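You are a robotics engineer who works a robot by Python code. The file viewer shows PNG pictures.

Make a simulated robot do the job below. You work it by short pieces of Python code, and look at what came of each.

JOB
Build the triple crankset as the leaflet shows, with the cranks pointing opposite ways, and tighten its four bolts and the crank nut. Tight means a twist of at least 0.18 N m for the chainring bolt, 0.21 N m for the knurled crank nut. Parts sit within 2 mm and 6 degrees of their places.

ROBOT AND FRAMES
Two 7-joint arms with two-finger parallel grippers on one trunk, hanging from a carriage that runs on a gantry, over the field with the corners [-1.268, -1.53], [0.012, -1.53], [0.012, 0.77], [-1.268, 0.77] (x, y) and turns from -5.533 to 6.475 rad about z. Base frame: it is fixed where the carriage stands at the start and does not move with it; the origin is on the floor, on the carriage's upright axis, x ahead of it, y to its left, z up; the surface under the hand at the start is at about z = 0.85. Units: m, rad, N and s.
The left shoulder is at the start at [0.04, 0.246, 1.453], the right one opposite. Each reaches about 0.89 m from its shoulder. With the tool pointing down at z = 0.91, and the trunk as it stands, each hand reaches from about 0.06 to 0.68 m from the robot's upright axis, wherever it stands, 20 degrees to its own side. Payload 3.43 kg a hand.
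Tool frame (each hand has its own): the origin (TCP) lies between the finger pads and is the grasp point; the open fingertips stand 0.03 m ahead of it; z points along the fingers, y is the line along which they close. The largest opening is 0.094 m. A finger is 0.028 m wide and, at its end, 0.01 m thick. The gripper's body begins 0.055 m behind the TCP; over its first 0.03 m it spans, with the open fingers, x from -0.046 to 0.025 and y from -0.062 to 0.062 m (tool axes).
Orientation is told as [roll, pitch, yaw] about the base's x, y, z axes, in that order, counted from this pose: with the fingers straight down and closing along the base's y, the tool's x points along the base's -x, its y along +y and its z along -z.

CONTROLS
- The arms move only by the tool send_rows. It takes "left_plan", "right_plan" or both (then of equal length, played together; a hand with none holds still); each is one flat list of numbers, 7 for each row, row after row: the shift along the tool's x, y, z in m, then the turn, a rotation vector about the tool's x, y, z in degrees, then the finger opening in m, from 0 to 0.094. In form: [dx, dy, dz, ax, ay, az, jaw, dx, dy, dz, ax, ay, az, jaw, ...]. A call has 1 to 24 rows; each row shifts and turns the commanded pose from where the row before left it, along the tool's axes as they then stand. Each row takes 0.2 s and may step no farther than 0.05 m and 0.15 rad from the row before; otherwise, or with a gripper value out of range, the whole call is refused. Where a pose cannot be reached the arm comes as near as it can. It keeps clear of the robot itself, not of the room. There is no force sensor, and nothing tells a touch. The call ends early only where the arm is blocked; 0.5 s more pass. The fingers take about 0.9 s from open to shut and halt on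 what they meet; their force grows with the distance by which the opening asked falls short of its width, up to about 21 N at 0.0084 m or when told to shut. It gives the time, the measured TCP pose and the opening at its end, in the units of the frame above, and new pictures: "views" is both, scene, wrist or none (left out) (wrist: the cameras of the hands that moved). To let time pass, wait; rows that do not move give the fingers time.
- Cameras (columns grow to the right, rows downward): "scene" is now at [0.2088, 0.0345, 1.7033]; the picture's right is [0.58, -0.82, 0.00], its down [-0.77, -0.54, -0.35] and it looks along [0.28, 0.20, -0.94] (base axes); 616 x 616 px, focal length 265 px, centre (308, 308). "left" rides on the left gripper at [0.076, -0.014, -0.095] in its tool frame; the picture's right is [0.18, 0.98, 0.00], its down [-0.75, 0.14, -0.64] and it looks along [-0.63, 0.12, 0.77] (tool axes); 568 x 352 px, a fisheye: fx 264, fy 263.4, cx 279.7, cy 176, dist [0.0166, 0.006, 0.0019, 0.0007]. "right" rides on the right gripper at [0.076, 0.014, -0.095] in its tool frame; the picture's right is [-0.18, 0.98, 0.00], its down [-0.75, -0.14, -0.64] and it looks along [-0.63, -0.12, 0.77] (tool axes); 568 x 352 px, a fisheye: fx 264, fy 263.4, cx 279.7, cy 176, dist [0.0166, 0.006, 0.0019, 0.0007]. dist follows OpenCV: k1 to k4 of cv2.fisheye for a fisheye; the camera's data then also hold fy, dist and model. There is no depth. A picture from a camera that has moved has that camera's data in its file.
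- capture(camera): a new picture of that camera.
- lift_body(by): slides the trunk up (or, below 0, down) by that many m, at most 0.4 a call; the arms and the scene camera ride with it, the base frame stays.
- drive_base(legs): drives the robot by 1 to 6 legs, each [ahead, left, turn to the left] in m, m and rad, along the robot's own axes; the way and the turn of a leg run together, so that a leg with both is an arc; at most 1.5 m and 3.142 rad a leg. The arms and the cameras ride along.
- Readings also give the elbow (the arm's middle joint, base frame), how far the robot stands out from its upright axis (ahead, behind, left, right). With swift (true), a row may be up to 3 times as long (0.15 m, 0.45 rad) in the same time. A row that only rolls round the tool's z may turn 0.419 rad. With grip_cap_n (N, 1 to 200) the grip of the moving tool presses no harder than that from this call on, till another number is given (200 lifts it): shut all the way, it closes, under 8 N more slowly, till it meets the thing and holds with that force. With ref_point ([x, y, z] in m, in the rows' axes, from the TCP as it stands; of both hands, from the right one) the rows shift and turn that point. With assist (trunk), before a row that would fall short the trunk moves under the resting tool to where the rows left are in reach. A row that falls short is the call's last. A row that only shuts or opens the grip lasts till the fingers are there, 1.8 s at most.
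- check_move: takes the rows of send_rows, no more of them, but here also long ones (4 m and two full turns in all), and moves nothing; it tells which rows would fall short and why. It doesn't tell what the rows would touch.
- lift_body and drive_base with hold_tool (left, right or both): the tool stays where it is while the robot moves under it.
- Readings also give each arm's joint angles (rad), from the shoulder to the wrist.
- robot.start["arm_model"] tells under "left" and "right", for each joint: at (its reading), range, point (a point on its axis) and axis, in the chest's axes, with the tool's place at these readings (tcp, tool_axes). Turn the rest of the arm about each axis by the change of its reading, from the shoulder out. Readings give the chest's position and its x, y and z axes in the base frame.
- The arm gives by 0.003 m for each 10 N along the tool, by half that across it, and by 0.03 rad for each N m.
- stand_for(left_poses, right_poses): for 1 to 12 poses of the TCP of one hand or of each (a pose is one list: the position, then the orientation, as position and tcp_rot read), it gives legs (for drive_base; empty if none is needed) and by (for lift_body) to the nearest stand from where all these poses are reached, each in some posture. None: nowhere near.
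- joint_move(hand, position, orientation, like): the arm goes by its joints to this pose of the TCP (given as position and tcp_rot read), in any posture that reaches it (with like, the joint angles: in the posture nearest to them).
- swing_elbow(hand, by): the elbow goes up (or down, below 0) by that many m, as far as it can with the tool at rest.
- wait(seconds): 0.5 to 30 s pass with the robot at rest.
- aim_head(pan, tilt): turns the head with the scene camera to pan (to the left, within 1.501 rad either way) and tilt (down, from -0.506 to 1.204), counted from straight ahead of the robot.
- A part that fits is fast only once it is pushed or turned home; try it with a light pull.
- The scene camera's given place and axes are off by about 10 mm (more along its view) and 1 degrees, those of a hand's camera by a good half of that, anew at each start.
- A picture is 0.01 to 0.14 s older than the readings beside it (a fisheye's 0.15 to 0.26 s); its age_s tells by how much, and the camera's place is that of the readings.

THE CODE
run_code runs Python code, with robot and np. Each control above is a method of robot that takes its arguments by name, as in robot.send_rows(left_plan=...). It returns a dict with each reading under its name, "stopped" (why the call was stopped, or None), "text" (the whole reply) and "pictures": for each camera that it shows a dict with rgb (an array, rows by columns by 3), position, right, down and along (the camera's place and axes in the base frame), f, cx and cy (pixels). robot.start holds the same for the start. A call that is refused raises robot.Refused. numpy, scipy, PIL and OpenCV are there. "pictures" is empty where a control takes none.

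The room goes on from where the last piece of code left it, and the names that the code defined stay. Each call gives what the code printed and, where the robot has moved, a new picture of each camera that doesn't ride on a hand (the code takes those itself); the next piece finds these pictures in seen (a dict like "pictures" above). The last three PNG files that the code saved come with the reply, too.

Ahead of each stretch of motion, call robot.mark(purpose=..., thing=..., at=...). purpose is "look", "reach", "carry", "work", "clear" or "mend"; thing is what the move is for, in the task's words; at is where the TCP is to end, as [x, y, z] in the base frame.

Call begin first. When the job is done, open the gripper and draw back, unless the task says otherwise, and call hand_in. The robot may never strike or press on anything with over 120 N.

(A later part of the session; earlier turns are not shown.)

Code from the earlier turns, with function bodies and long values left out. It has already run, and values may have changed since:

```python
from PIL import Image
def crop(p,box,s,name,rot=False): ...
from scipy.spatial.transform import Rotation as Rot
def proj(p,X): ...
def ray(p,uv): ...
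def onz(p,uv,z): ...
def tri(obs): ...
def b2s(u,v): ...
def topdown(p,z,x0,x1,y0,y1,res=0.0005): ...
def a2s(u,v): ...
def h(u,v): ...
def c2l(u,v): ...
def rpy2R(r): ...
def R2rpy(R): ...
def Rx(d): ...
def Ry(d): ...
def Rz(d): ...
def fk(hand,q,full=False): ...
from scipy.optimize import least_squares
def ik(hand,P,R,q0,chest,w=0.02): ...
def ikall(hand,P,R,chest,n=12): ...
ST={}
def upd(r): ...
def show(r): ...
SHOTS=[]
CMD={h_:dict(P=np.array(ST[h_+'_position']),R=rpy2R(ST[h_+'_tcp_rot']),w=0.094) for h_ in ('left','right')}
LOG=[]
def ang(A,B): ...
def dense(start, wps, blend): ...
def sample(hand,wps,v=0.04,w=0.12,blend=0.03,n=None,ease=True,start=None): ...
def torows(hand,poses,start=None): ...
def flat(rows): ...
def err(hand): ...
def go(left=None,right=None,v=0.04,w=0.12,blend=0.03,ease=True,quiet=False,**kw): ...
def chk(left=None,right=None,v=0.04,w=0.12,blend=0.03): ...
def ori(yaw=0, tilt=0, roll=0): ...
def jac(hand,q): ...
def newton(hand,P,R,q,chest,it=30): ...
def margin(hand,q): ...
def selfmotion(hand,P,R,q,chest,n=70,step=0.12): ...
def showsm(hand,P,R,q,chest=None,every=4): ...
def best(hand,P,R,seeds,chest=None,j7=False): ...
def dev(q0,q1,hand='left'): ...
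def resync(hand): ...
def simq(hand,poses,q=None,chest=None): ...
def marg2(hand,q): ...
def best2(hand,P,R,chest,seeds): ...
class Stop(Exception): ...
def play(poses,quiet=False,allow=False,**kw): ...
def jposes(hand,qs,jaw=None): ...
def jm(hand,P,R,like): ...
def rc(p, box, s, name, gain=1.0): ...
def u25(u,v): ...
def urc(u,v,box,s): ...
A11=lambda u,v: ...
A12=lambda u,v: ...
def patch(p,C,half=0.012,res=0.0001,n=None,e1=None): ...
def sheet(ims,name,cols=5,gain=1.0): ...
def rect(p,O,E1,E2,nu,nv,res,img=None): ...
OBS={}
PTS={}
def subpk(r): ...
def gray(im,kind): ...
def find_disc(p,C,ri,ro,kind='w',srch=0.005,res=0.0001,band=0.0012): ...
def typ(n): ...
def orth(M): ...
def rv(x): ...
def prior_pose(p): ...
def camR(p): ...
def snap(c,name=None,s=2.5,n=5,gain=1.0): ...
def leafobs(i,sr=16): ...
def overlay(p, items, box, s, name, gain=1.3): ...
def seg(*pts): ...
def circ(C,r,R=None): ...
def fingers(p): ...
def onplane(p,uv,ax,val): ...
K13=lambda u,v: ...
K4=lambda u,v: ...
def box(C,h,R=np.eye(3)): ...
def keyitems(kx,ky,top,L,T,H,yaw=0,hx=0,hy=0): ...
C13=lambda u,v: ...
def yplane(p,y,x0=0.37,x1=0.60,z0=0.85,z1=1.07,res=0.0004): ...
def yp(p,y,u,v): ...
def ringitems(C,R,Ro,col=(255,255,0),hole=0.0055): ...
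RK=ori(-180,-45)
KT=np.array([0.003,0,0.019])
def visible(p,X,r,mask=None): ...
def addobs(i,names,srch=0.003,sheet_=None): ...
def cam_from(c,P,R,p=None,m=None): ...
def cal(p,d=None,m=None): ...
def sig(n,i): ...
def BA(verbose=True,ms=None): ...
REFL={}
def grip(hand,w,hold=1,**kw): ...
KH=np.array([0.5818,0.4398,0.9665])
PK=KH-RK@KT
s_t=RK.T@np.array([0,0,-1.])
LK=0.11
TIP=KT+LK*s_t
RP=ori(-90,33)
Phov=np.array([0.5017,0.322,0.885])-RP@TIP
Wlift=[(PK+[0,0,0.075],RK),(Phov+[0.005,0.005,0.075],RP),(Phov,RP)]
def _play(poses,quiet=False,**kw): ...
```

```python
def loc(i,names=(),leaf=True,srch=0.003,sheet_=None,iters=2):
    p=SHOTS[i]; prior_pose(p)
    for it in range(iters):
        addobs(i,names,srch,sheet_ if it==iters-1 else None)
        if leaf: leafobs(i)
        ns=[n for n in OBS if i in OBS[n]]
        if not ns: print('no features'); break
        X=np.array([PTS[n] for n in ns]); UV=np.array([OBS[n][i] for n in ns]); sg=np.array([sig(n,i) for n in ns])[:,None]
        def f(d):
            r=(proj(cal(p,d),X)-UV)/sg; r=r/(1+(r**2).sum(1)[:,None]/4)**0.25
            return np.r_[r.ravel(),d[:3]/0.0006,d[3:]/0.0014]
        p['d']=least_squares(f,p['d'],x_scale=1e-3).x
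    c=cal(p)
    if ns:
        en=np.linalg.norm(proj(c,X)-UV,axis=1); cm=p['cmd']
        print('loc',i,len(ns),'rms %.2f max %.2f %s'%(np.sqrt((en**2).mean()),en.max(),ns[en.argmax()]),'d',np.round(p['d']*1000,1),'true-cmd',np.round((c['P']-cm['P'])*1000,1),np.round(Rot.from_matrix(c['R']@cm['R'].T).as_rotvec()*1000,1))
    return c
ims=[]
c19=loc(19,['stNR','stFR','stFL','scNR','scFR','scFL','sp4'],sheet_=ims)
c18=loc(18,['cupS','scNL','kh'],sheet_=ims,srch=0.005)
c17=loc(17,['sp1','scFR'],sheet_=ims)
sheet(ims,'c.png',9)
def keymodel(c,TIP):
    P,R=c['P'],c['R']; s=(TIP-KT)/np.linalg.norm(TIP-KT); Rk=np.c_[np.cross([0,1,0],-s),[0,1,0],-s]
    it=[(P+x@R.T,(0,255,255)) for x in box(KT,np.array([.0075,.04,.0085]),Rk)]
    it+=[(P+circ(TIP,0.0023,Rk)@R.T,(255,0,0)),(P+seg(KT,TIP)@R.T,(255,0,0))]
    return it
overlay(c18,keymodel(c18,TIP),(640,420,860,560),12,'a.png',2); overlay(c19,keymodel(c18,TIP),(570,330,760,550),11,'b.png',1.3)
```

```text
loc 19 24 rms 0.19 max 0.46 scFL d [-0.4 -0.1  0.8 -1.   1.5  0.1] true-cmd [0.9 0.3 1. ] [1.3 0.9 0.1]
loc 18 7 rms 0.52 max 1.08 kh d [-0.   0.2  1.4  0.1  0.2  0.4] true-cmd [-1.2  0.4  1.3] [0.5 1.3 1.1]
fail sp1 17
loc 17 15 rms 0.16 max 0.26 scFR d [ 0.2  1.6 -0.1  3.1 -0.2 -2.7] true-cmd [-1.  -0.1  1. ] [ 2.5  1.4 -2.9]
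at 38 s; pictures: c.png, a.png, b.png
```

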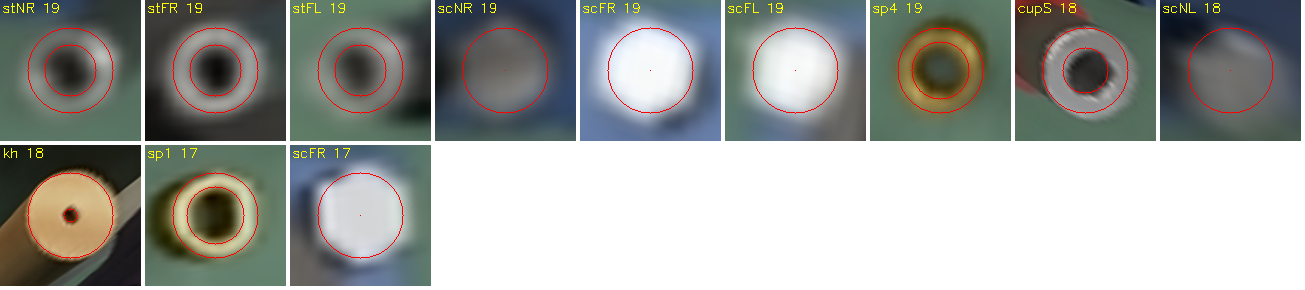

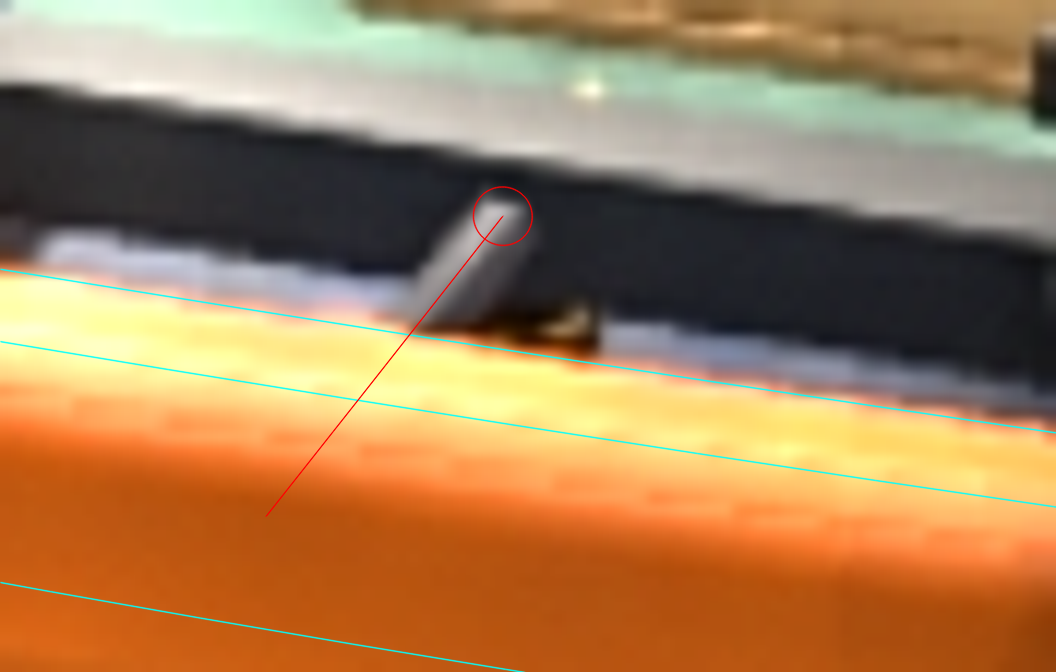

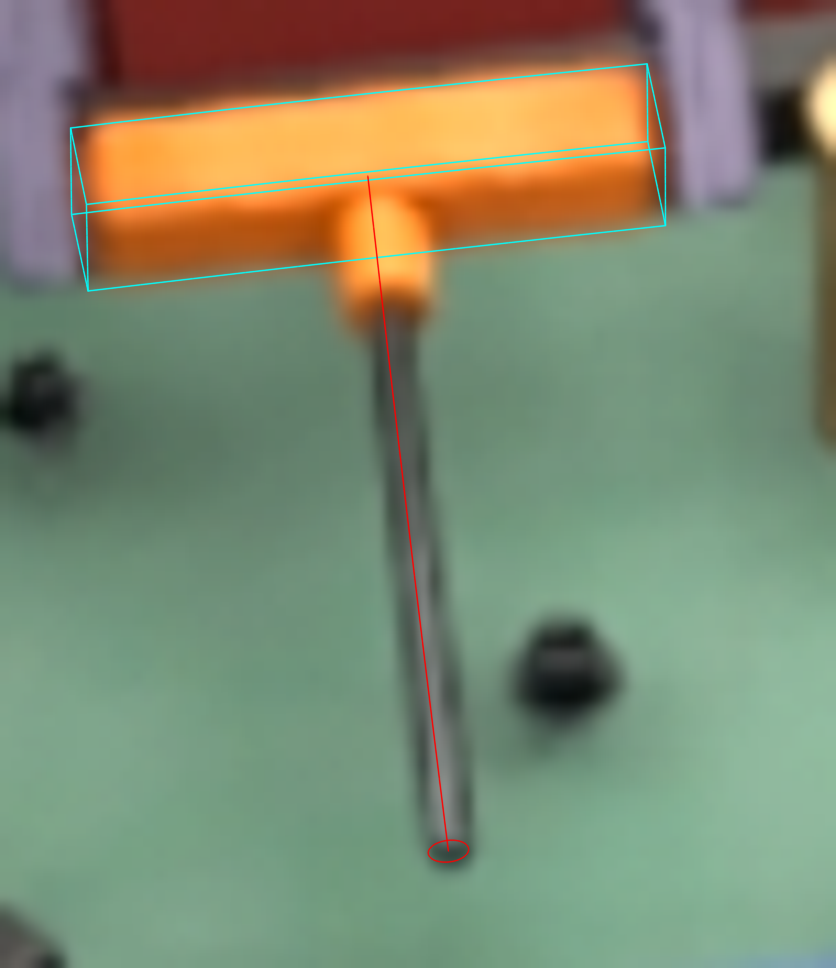

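```python
X,res_=tri([(c18,urc(500,228,(640,420),12)),(c19,urc(447,853,(570,330),11))]); print(X,res_)
TIPc=CMD['left']['R'].T@(X-CMD['left']['P']); print(TIPc,TIP)
RP2=ori(-90,34.7)
def kp(x,y,z): return np.array([x,y,z])-RP2@TIPc
robot.mark(purpose='work',thing='push the spacer out from under the crank with the hex key',at=list(kp(0.5017,0.2705,0.8616)))
go(left=[(kp(0.5017,0.311,0.864),RP2),(kp(0.5017,0.298,0.862),RP2)],v=0.01,blend=0.006)
a=snap('left'); b=snap('right')
ims=[]
c21=loc(b['id'],['stNR','stFR','stFL','scNR','scFR','scFL','sp4'],sheet_=ims); c20=loc(a['id'],['cupS','kh'],sheet_=ims,srch=0.005)
crk=[(circ([0.5017,0.2815,z],0.009),(255,255,0)) for z in (0.8585,0.8625)]+[(x,(0,255,0)) for x in box([0.50,0.284,0.875],np.array([0.045,0.0112,0.006]))]
cm=dict(P=CMD['left']['P'],R=CMD['left']['R'])
i1=overlay(c20,keymodel(cm,TIPc)[4:]+crk,(640,400,860,540),12,'a.png',2); i2=overlay(c20,[],(640,400,860,540),12,'c.png',2.5); overlay(c21,keymodel(cm,TIPc)+crk,(570,380,800,660),9,'b.png',1.3)
```

```text
[0.5005 0.323  0.8854] [array([-0.08, -0.02]), array([-0.06,  0.01])]
[-0.0742 -0.0012  0.0959] [-0.0748  0.      0.0968]
left t 39.8 P [0.5027, 0.4127, 0.898] w 0.0793 err mm [-0.2 -0.9 -0.6] deg [-0.14  0.05 -0.04] q [0.901, 0.408, -1.466, 1.072, -0.803, 0.103, 0.469] cz 1.451
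shot 20 left
shot 21 right
loc 21 24 rms 0.20 max 0.53 scFL d [-0.3 -0.1  0.8 -1.1  1.3  0.1] true-cmd [1.1 0.2 1.1] [1.3 0.7 0. ]
loc 20 3 rms 1.03 max 1.77 kh d [ 0.4  0.9  0.6  0.1 -1.   0.5] true-cmd [-0.6  0.1  0.4] [-2.9 -1.   0.6]
at 40 s; pictures: scene, a.png, c.png, b.png
```

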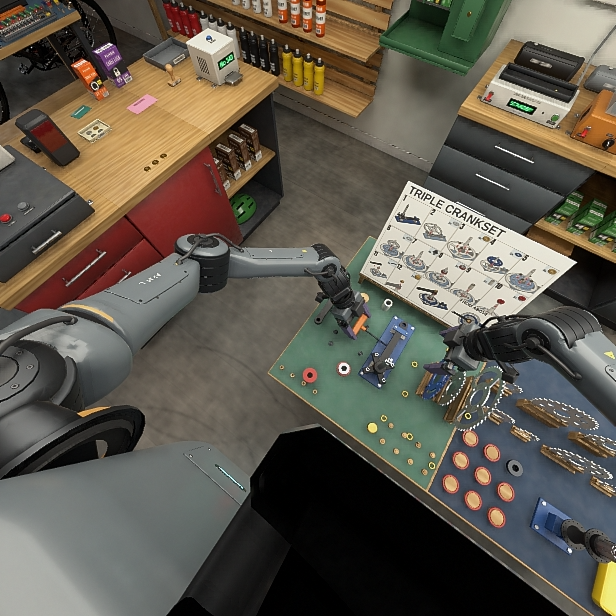

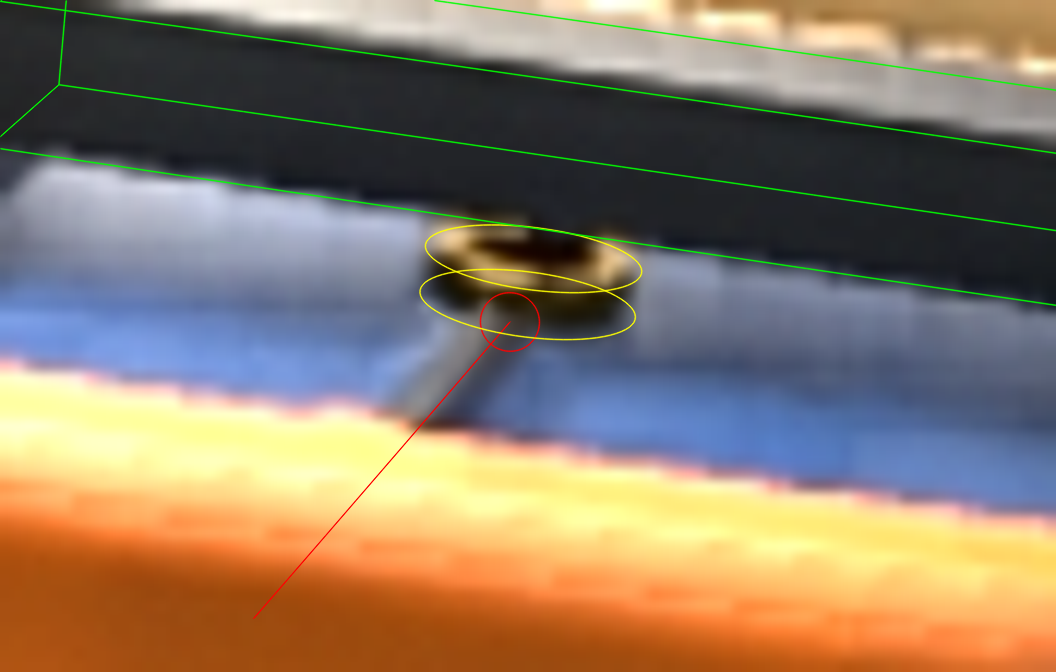

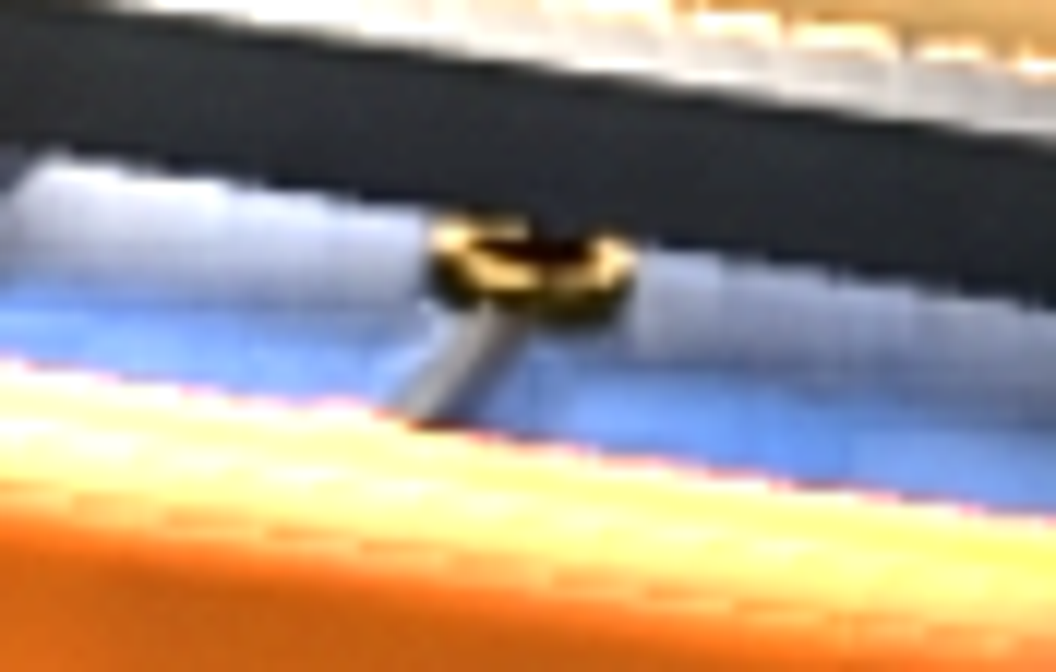

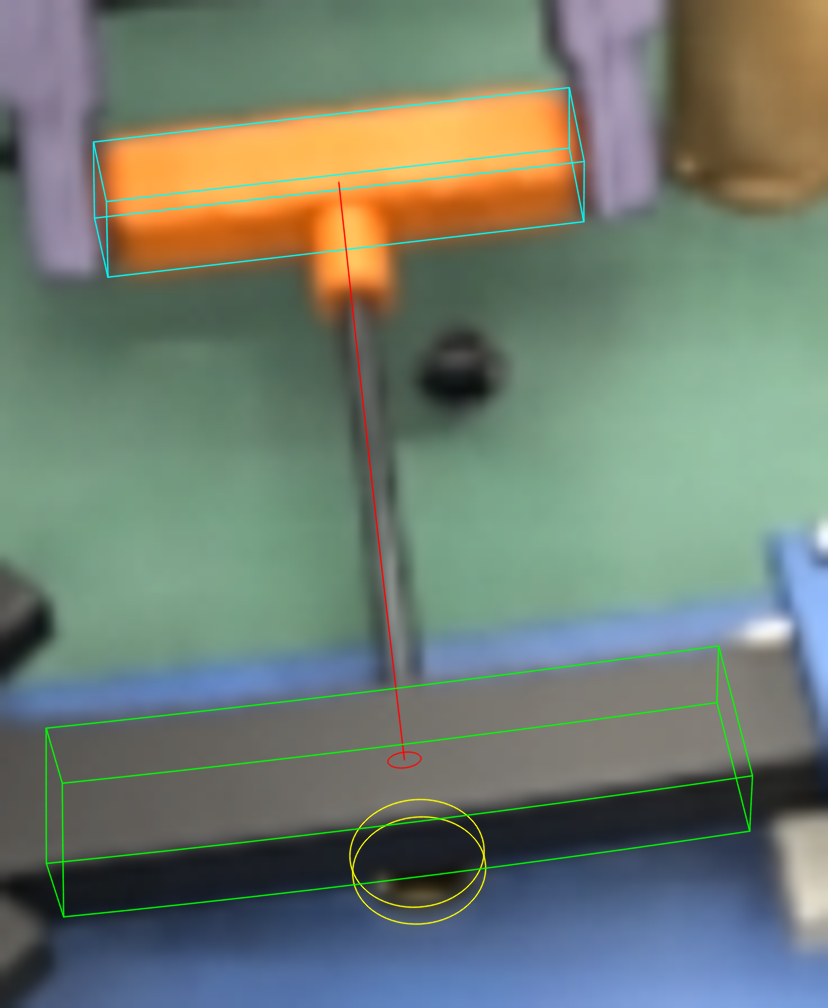

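```python
go(left=[(kp(0.5010,0.2705,0.8624),RP2)],v=0.005)
a=snap('left'); b=snap('right')
c23=loc(b['id'],['stNR','stFR','stFL','scNR','scFR','scFL','sp4'])
f=find_disc(c23,[0.5017,0.2615,0.8625],0.006,0.009,'brass',0.006); print(f)
rc(a,(600,380,900,560),9,'a.png',2.2); overlay(c23,[(circ(f[0],0.009),(255,0,0))],(570,380,800,720),7,'b.png',1.3)
```

```text
left t 41.5 P [0.5028, 0.3863, 0.8989] w 0.0793 err mm [ 0.6  0.2 -0.1] deg [ 0.04 -0.   -0.07] q [0.902, 0.347, -1.466, 1.04, -0.805, 0.075, 0.489] cz 1.4509
shot 22 left
shot 23 right
loc 23 24 rms 0.18 max 0.53 scFL d [-0.4 -0.   0.7 -1.   1.4 -0.1] true-cmd [1.  0.4 1. ] [ 1.5  0.8 -0.1]
(array([0.5025, 0.261 , 0.8625]), array([290.4818,  90.7578]), np.float64(74.81787701336395))
at 41 s; pictures: scene, a.png, b.png
```

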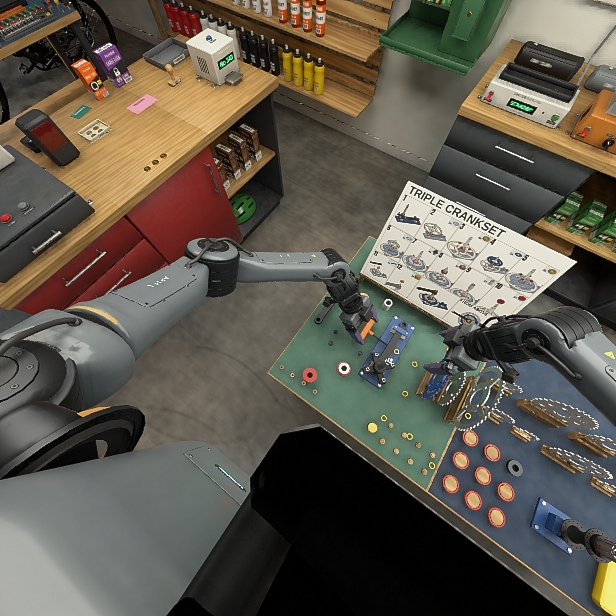

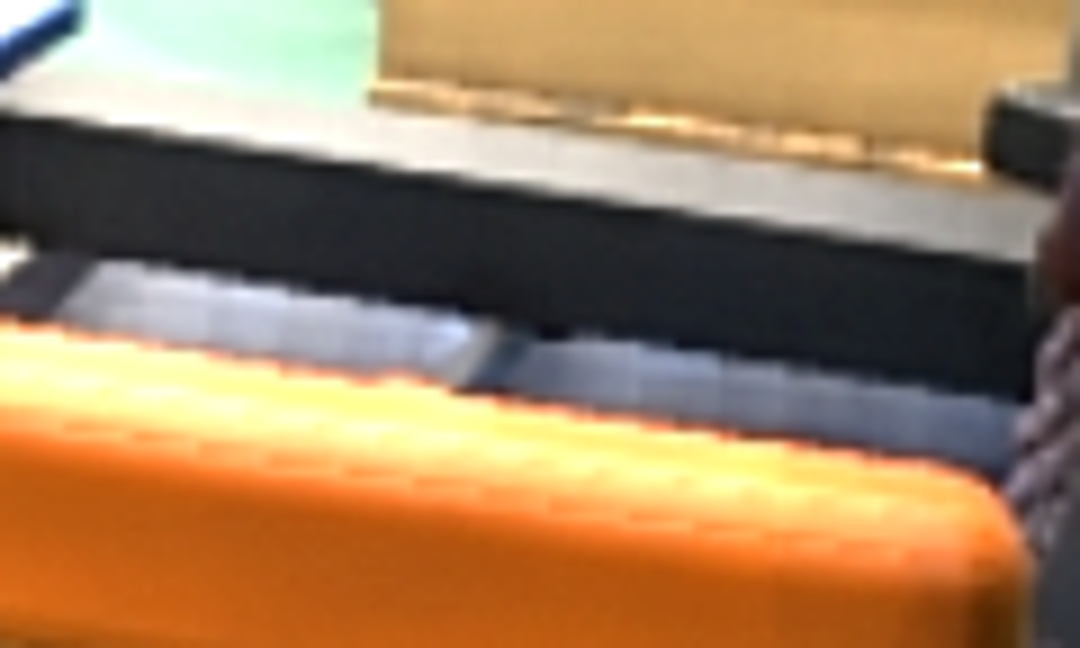

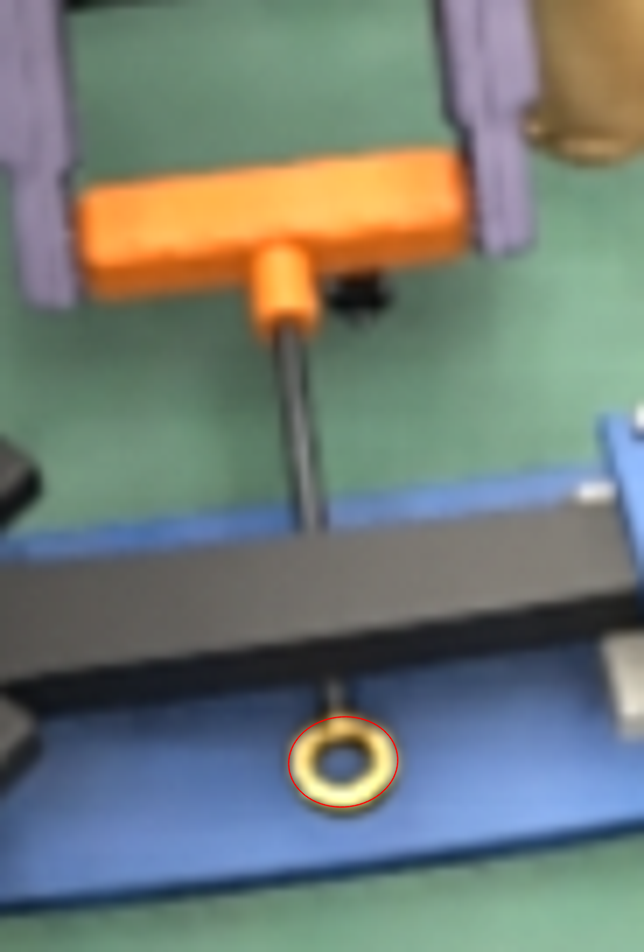

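```python
SP8=f[0].copy()
def find_dark(p,C,r,srch=0.003):
    q=dict(p); q['rgb']=255-p['rgb']; return find_disc(q,C,0,r,'w',srch)
obs=[(c,find_dark(c,PTS['kh'],0.003)[1]) for c in (c18,c19,c20,c23)]
KHOLE,rs=tri(obs); print(KHOLE,rs)
KHOLE=np.array([0.5816,0.4397,0.9054]) if np.linalg.norm(KHOLE-PTS['kh'])>0.002 else KHOLE
Pin=np.r_[KHOLE[:2],0.9054+0.005]-RK@TIPc
robot.mark(purpose='carry',thing='hex key back to its holder',at=list(Pin-[0,0,0.053]))
go(left=[(kp(0.5012,0.312,0.869),RP2),(kp(0.503,0.322,0.955),RP2),(Pin+[0,0,0.022],RK),(Pin,RK)],v=0.03,blend=0.012)
a=snap('left'); b=snap('right')
cl=loc(a['id'],['scFR']); cr=loc(b['id'],['stNR','stFR','stFL','scNR','scFR','scFL','sp4'])
cm=dict(P=CMD['left']['P'],R=CMD['left']['R'])
it=keymodel(cm,TIPc)[4:]+[(circ(KHOLE,0.003),(0,255,0))]
i1=overlay(cl,it,(660,380,820,520),10,None,1.5); i2=overlay(cr,it,(730,270,840,400),14,None,1.2); sheet([i1,i2],'a.png',2)
```

```text
[0.5822 0.4394 0.9049] [array([0.08, 0.22]), array([ 0.05, -0.07]), array([0.31, 0.14]), array([ 0.05, -0.07])]
left t 46.4 P [0.5664, 0.4375, 1.0297] w 0.0793 err mm [-0.4 -0.7 -1. ] deg [ 0.2  -0.04 -0.18] q [1.44, 0.347, -2.101, 1.641, -0.668, -0.895, -0.483] cz 1.452
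shot 24 left
shot 25 right
loc 24 30 rms 0.30 max 1.20 scFR d [ 1.3  0.8  3.9  3.8 -1.  -4.2] true-cmd [0.8 0.2 3.3] [ 8.5 -1.5 -7.6]
loc 25 24 rms 0.21 max 0.54 scNR d [-0.2 -0.1  1.  -1.   1.6  0.2] true-cmd [1.1 0.3 1.1] [1.3 1.  0.1]
at 46 s; pictures: scene, a.png
```

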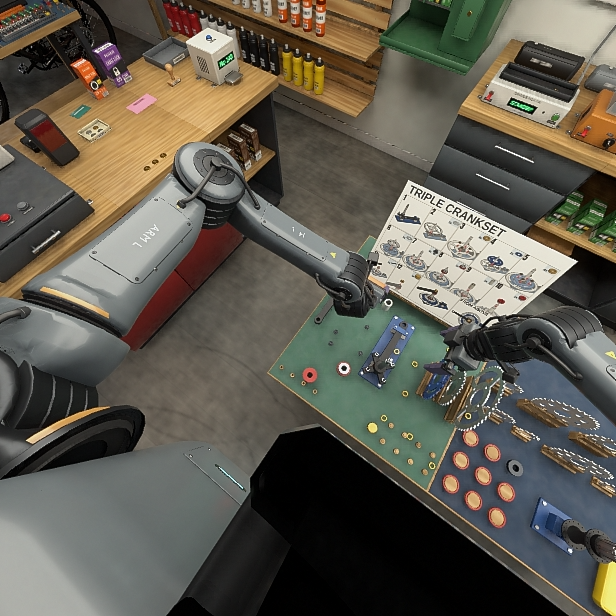

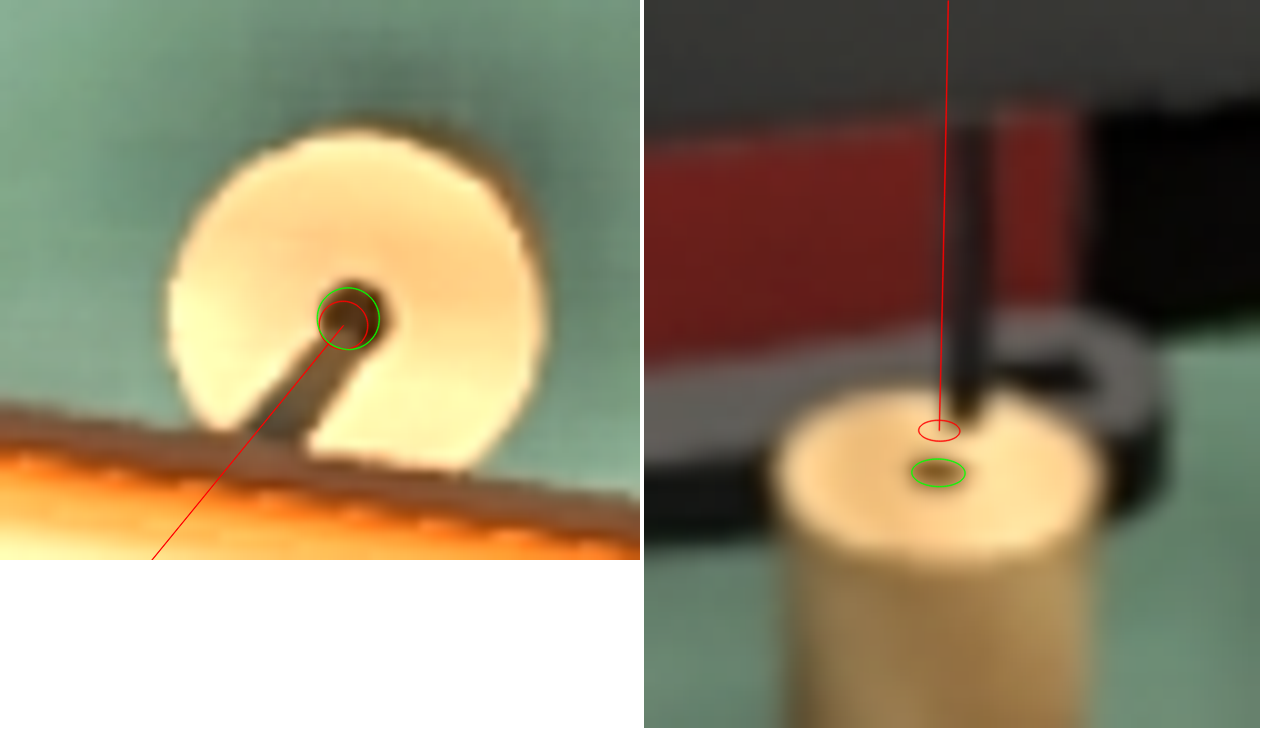

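```python
a2=snap('left'); b2=snap('right')
ims=[overlay(cal(i),keymodel(cal(i),TIP),(480,380,920,640),7,None,1.2) for i in (17,a2['id'])]
sheet(ims,'a.png',1)
Image.fromarray(a2['rgb']).rotate(180).resize((1420,880),Image.BICUBIC).save('b.png')
print(np.abs(a2['rgb'].astype(int)-a['rgb']).mean(),np.abs(b2['rgb'].astype(int)-b['rgb']).mean())
```

```text
shot 26 left
shot 27 right
0.8972587894793 3.5433738796414853
at 46 s; pictures: a.png, b.png
```

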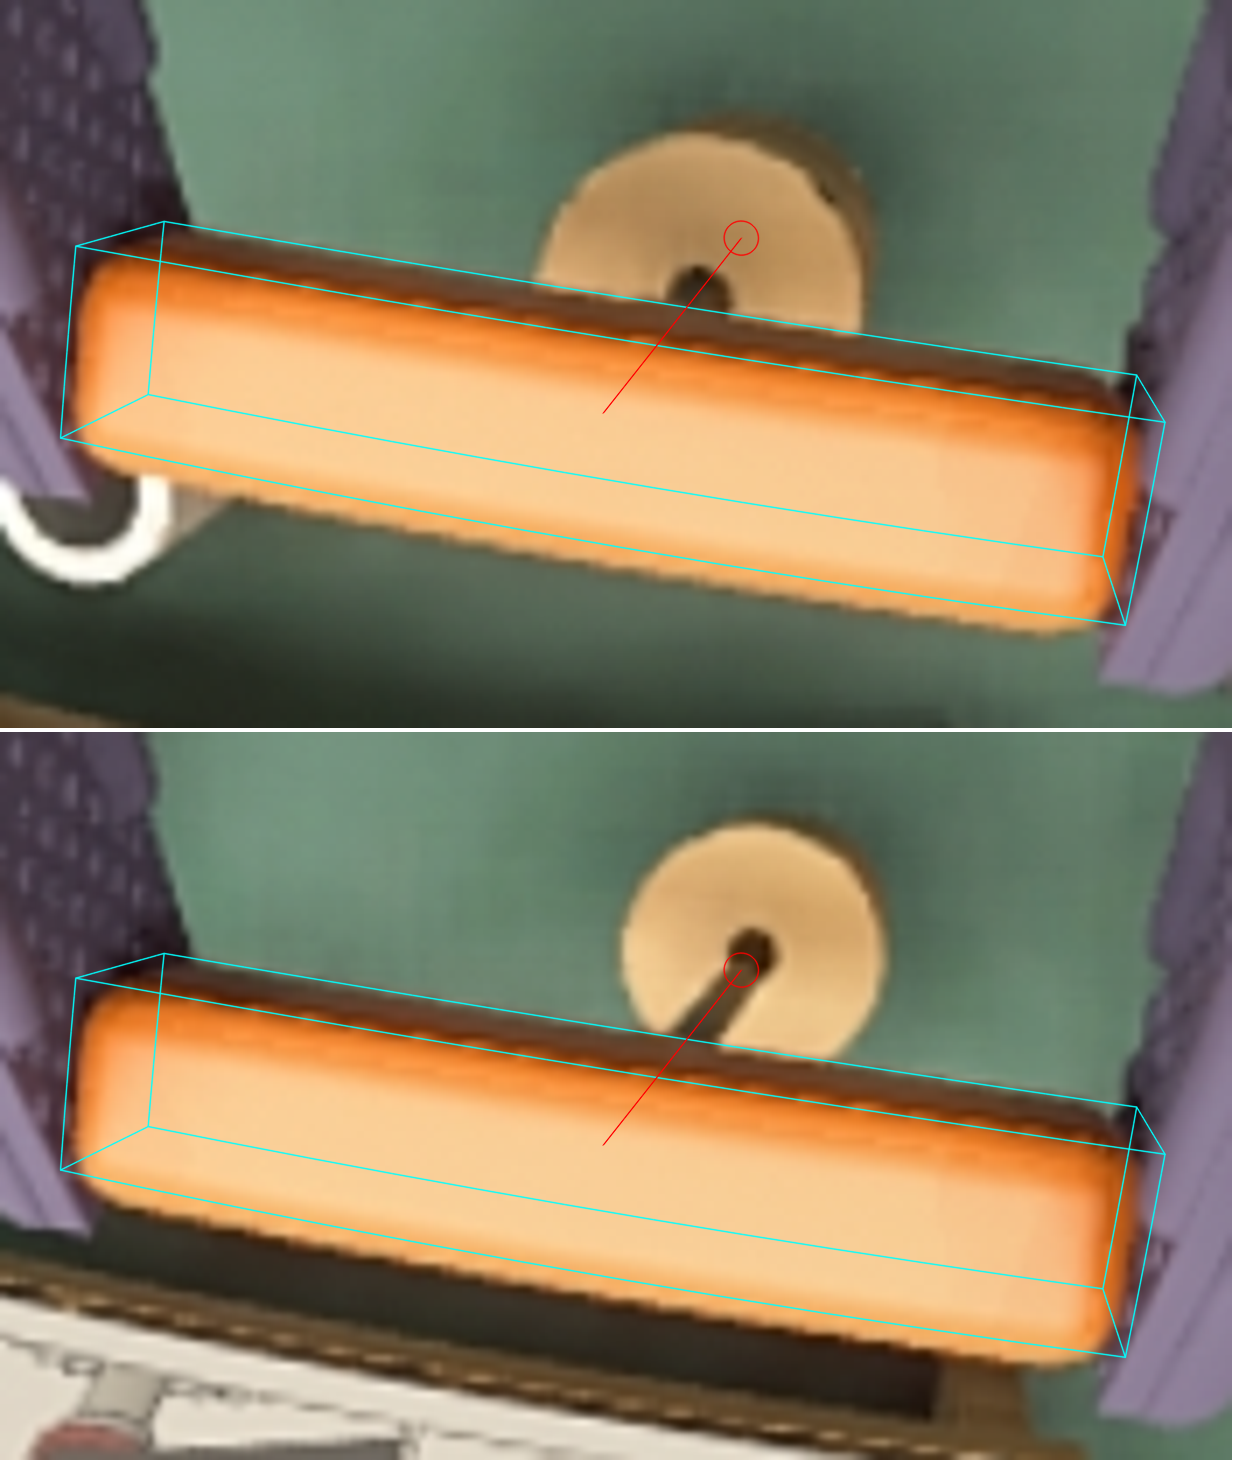

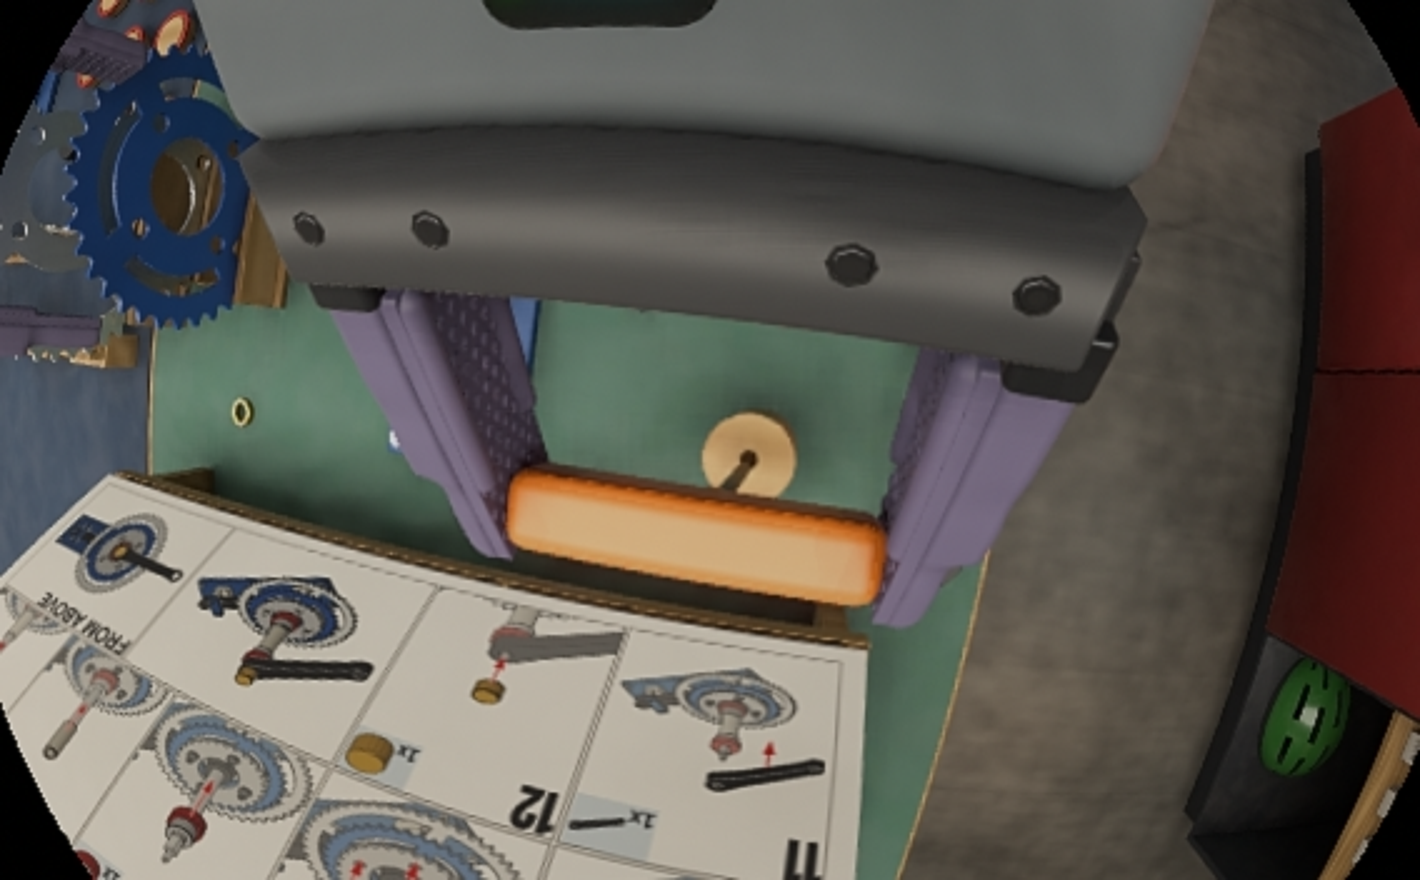

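```python
_BA=BA
def BA(*a,**k):
    _BA(*a,**k); REFL.clear()
REFL.clear()
for i in (18,20):
    for n in ('kh','scNL'): OBS[n].pop(i,None)
OBS['scFR'].pop(24,None)
for i in (17,18,20,24): loc(i,[])
for i in (19,21,23,25): loc(i,['stNR','stFR','stFL','scNR','scFR','scFL','sp4'])
cl,cr=cal(24),cal(25)
hole,r1=tri([(cl,urc(353,315,(660,380),10)),(cr,urc(936-644,471,(730,270),14))])
tip,r2=tri([(cl,urc(336,343,(660,380),10)),(cr,urc(964-644,413,(730,270),14))])
print(hole,r1,tip,r2,(tip-hole)*1000)
```

```text
loc 17 15 rms 0.13 max 0.19 L32 d [ 0.2  1.3 -0.3  2.6 -0.  -2.1] true-cmd [-1.  -0.3  0.8] [ 2.   1.5 -2.3]
loc 18 5 rms 0.22 max 0.32 L49 d [0.  0.  1.2 0.  0.5 0.2] true-cmd [-1.1  0.3  1.2] [0.4 1.6 0.9]
loc 20 2 rms 0.06 max 0.09 L45 d [ 0.3  0.8  0.4 -0.1 -0.7  0.4] true-cmd [-0.6  0.   0.3] [-3.1 -0.6  0.5]
loc 24 29 rms 0.19 max 0.49 L38 d [ 1.3  0.6  3.5  2.7 -1.1 -3.7] true-cmd [ 0.8 -0.   2.8] [ 7.4 -1.5 -7. ]
loc 19 24 rms 0.20 max 0.49 sp4 d [-0.2 -0.   0.8 -1.8  2.3  0.8] true-cmd [1.2 0.4 1. ] [0.5 1.6 0.8]
loc 21 24 rms 0.20 max 0.48 scFL d [-0.1 -0.   0.9 -1.9  2.1  0.7] true-cmd [1.3 0.3 1.1] [0.5 1.5 0.7]
loc 23 24 rms 0.18 max 0.47 scFL d [-0.2  0.1  0.8 -1.7  2.2  0.6] true-cmd [1.2 0.5 1. ] [0.7 1.6 0.6]
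loc 25 24 rms 0.21 max 0.52 scNR d [ 0.  -0.   1.  -1.8  2.4  0.9] true-cmd [1.3 0.4 1.2] [0.6 1.8 0.8]
[0.5819 0.4395 0.9048] [array([ 0.02, -0.07]), array([ 0.04, -0.01])] [0.5843 0.4387 0.9125] [array([ 0.18, -0.59]), array([ 0.36, -0.05])] [ 2.3828 -0.7978  7.7463]
at 46 s; pictures: none, as the robot has not moved
```

```python
def nudge(hand,d,R=None,w=None,v=0.005,**kw):
    return go(**{hand:[(CMD[hand]['P']+np.array(d)/1000,R,w)]},v=v,**kw)
nudge('left',[-2.6,0.3,-5.5])
a=snap('left'); b=snap('right')
cl=loc(a['id'],[]); cr=loc(b['id'],['stNR','stFR','stFL','scNR','scFR','scFL','sp4'])
i1=overlay(cl,[],(660,380,820,520),10,None,1.5); i2=overlay(cr,[],(730,270,840,400),14,None,1.2); sheet([i1,i2],'a.png',2)
```

```text
left t 47.0 P [0.5651, 0.4381, 1.0257] w 0.0793 err mm [ 0.9 -0.4  0.5] deg [ 0.2  -0.04 -0.18] q [1.433, 0.346, -2.107, 1.639, -0.661, -0.904, -0.483] cz 1.4521
shot 28 left
shot 29 right
loc 28 26 rms 0.16 max 0.28 L38 d [ 0.6  0.4  1.5  2.5 -0.7 -3. ] true-cmd [ 0.3 -0.5  1.6] [ 5.3 -0.5 -6. ]
loc 29 24 rms 0.19 max 0.45 sp4 d [-0.2 -0.   0.9 -1.8  2.6  0.9] true-cmd [1.2 0.4 1.1] [0.7 1.9 0.8]
at 47 s; pictures: scene, a.png
```

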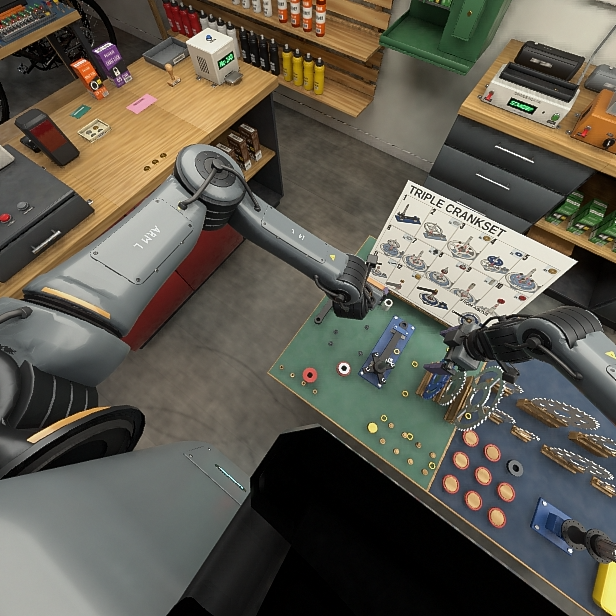

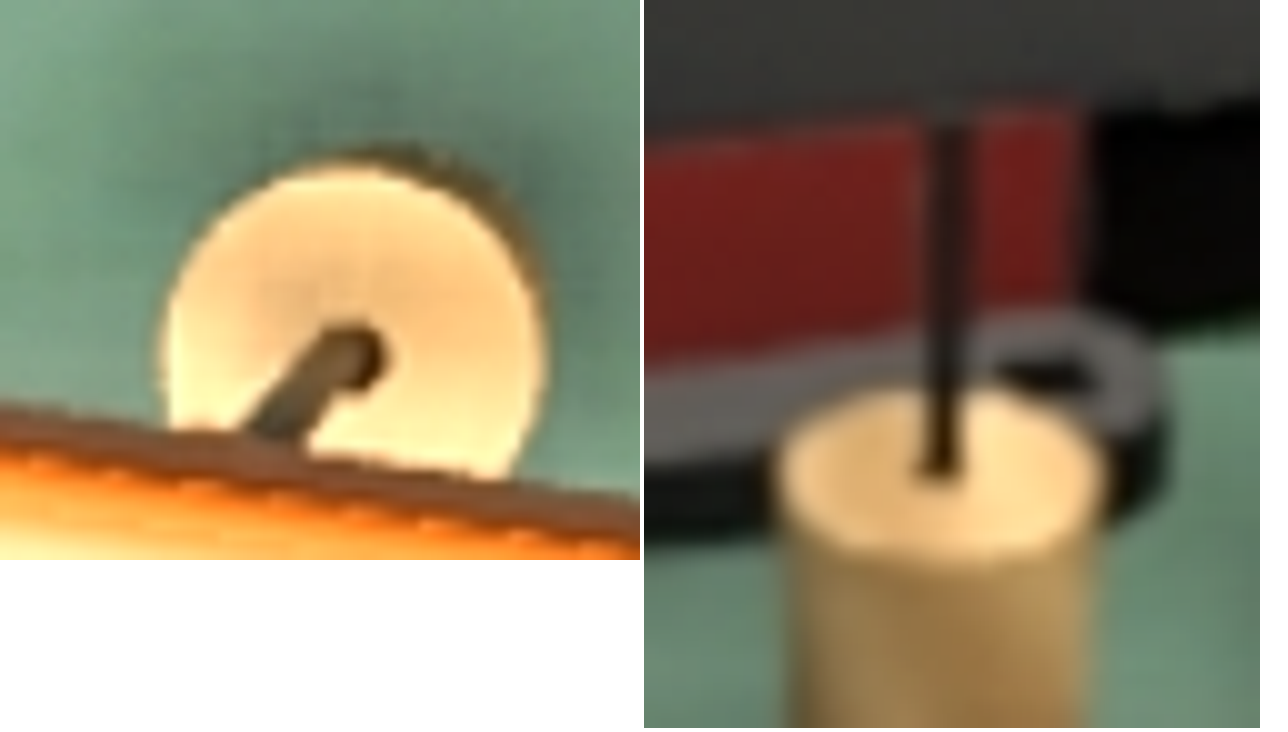

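```python
P=CMD['left']['P'].copy()
go(left=[(P+[0.0001,0.0009,-0.0003],None),(P+[0.0001,0.0009,-0.007],None)],v=0.003,blend=0.0005)
a=snap('left'); b=snap('right')
cl=loc(a['id'],[]); cr=loc(b['id'],['stNR','stFR','stFL','scNR','scFR','scFL','sp4'])
i1=overlay(cl,[],(660,380,820,520),10,None,1.5); i2=overlay(cr,[],(730,270,840,400),14,None,1.2); sheet([i1,i2],'a.png',2)
```

```text
left t 48.2 P [0.5651, 0.4382, 1.0171] w 0.0793 err mm [ 0.8 -1.2 -1.1] deg [ 0.2  -0.04 -0.18] q [1.428, 0.33, -2.14, 1.618, -0.625, -0.897, -0.485] cz 1.4524
shot 30 left
shot 31 right
loc 30 23 rms 0.16 max 0.42 L38 d [ 0.3  0.3  1.   3.7 -0.7 -2.9] true-cmd [ 0.3 -0.7 -0.5] [ 6.1 -1.3 -6.5]
loc 31 24 rms 0.20 max 0.51 scNR d [-0.1  0.   0.8 -1.7  2.6  0.8] true-cmd [1.3 0.4 1. ] [0.7 2.  0.8]
at 48 s; pictures: scene, a.png
```

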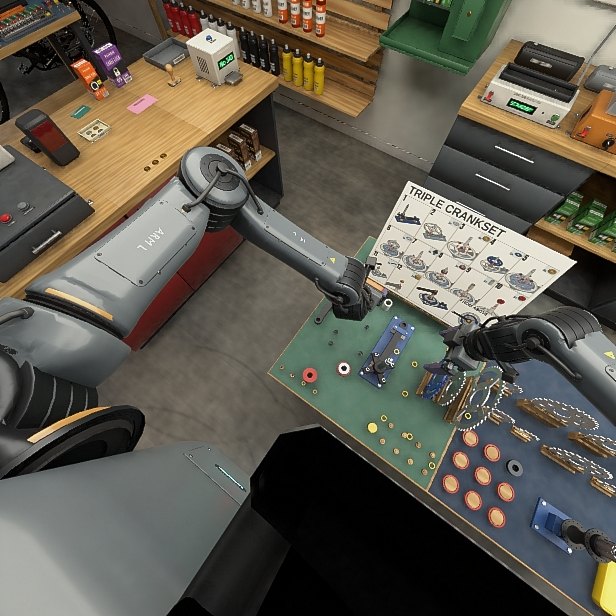

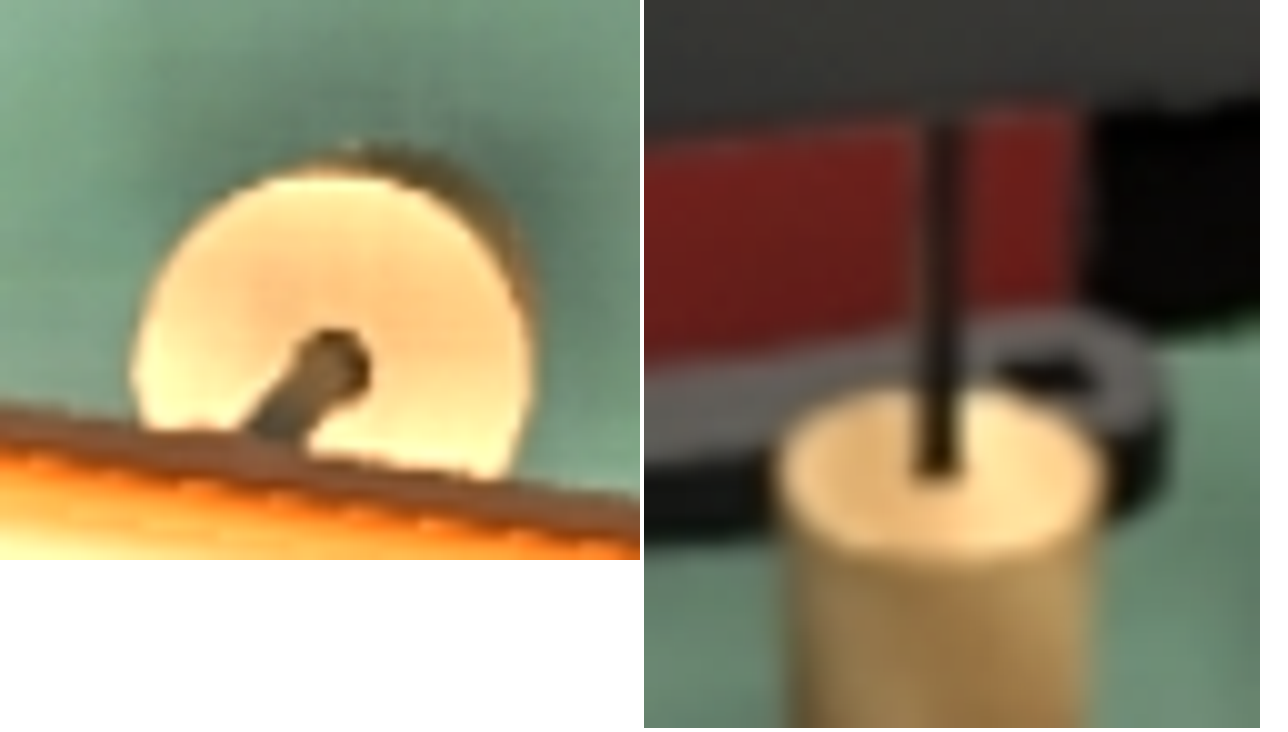

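```python
for c,pts in (('left',[(295,281),(1085,368),(240,153),(1147,215),(262,137),(1128,187),(1192,270),(1168,348),(1135,410)]),('right',[(297,360),(1063,272),(231,228),(1116,145)])):
    cc=cam_from(c,np.zeros(3),np.eye(3))
    print(onplane(cc,[u25(*x) for x in pts],0,0.025))
go(left=[([0.5652,0.4399,0.9787],None)],v=0.012)
robot.mark(purpose='clear',thing='hex key',at=list(CMD['left']['P']-RK[:,2]*0.05))
grip('left',0.094)
RG=ori(180,0); CL=np.array([0.4822,0.0405,0.955])
WR=[([0.495,0.15,1.11],ori(115,6),0.07),([CL[0],CL[1],1.115],RG,0.03)]
WL=[(CMD['left']['P']-RK[:,2]*0.055,RK,0.094),([0.50,0.40,1.02],ori(-140,-20),0.06),([0.50,0.33,0.99],ori(-100,0),0.034)]
chk(left=WL,right=WR)
```

```text
[[ 0.025   0.0456 -0.0569]
 [ 0.025  -0.0465 -0.0578]
 [ 0.025   0.0454 -0.0756]
 [ 0.025  -0.0456 -0.0758]
 [ 0.025   0.0407 -0.0772]
 [ 0.025  -0.0429 -0.0779]
 [ 0.025  -0.0523 -0.0717]
 [ 0.025  -0.0542 -0.0624]
 [ 0.025  -0.0547 -0.0534]]
[[ 0.025   0.0467 -0.0572]
 [ 0.025  -0.0445 -0.0569]
 [ 0.025   0.0463 -0.0749]
 [ 0.025  -0.0453 -0.0751]]
left t 49.5 P [0.5655, 0.4391, 0.979] w 0.0793 err mm [ 0.3 -0.8  0.3] deg [ 0.29  0.25 -0.09] q [1.372, 0.286, -2.197, 1.52, -0.511, -0.876, -0.536] cz 1.4525
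left t 50.3 P [0.5676, 0.4375, 0.9785] w 0.0942 err mm [ 2.4 -2.4 -0.2] deg [-0.08  0.02 -0.11] q [1.374, 0.286, -2.203, 1.52, -0.499, -0.878, -0.538] cz 1.4524
16 every row is in reach
at 51 s; pictures: scene
```

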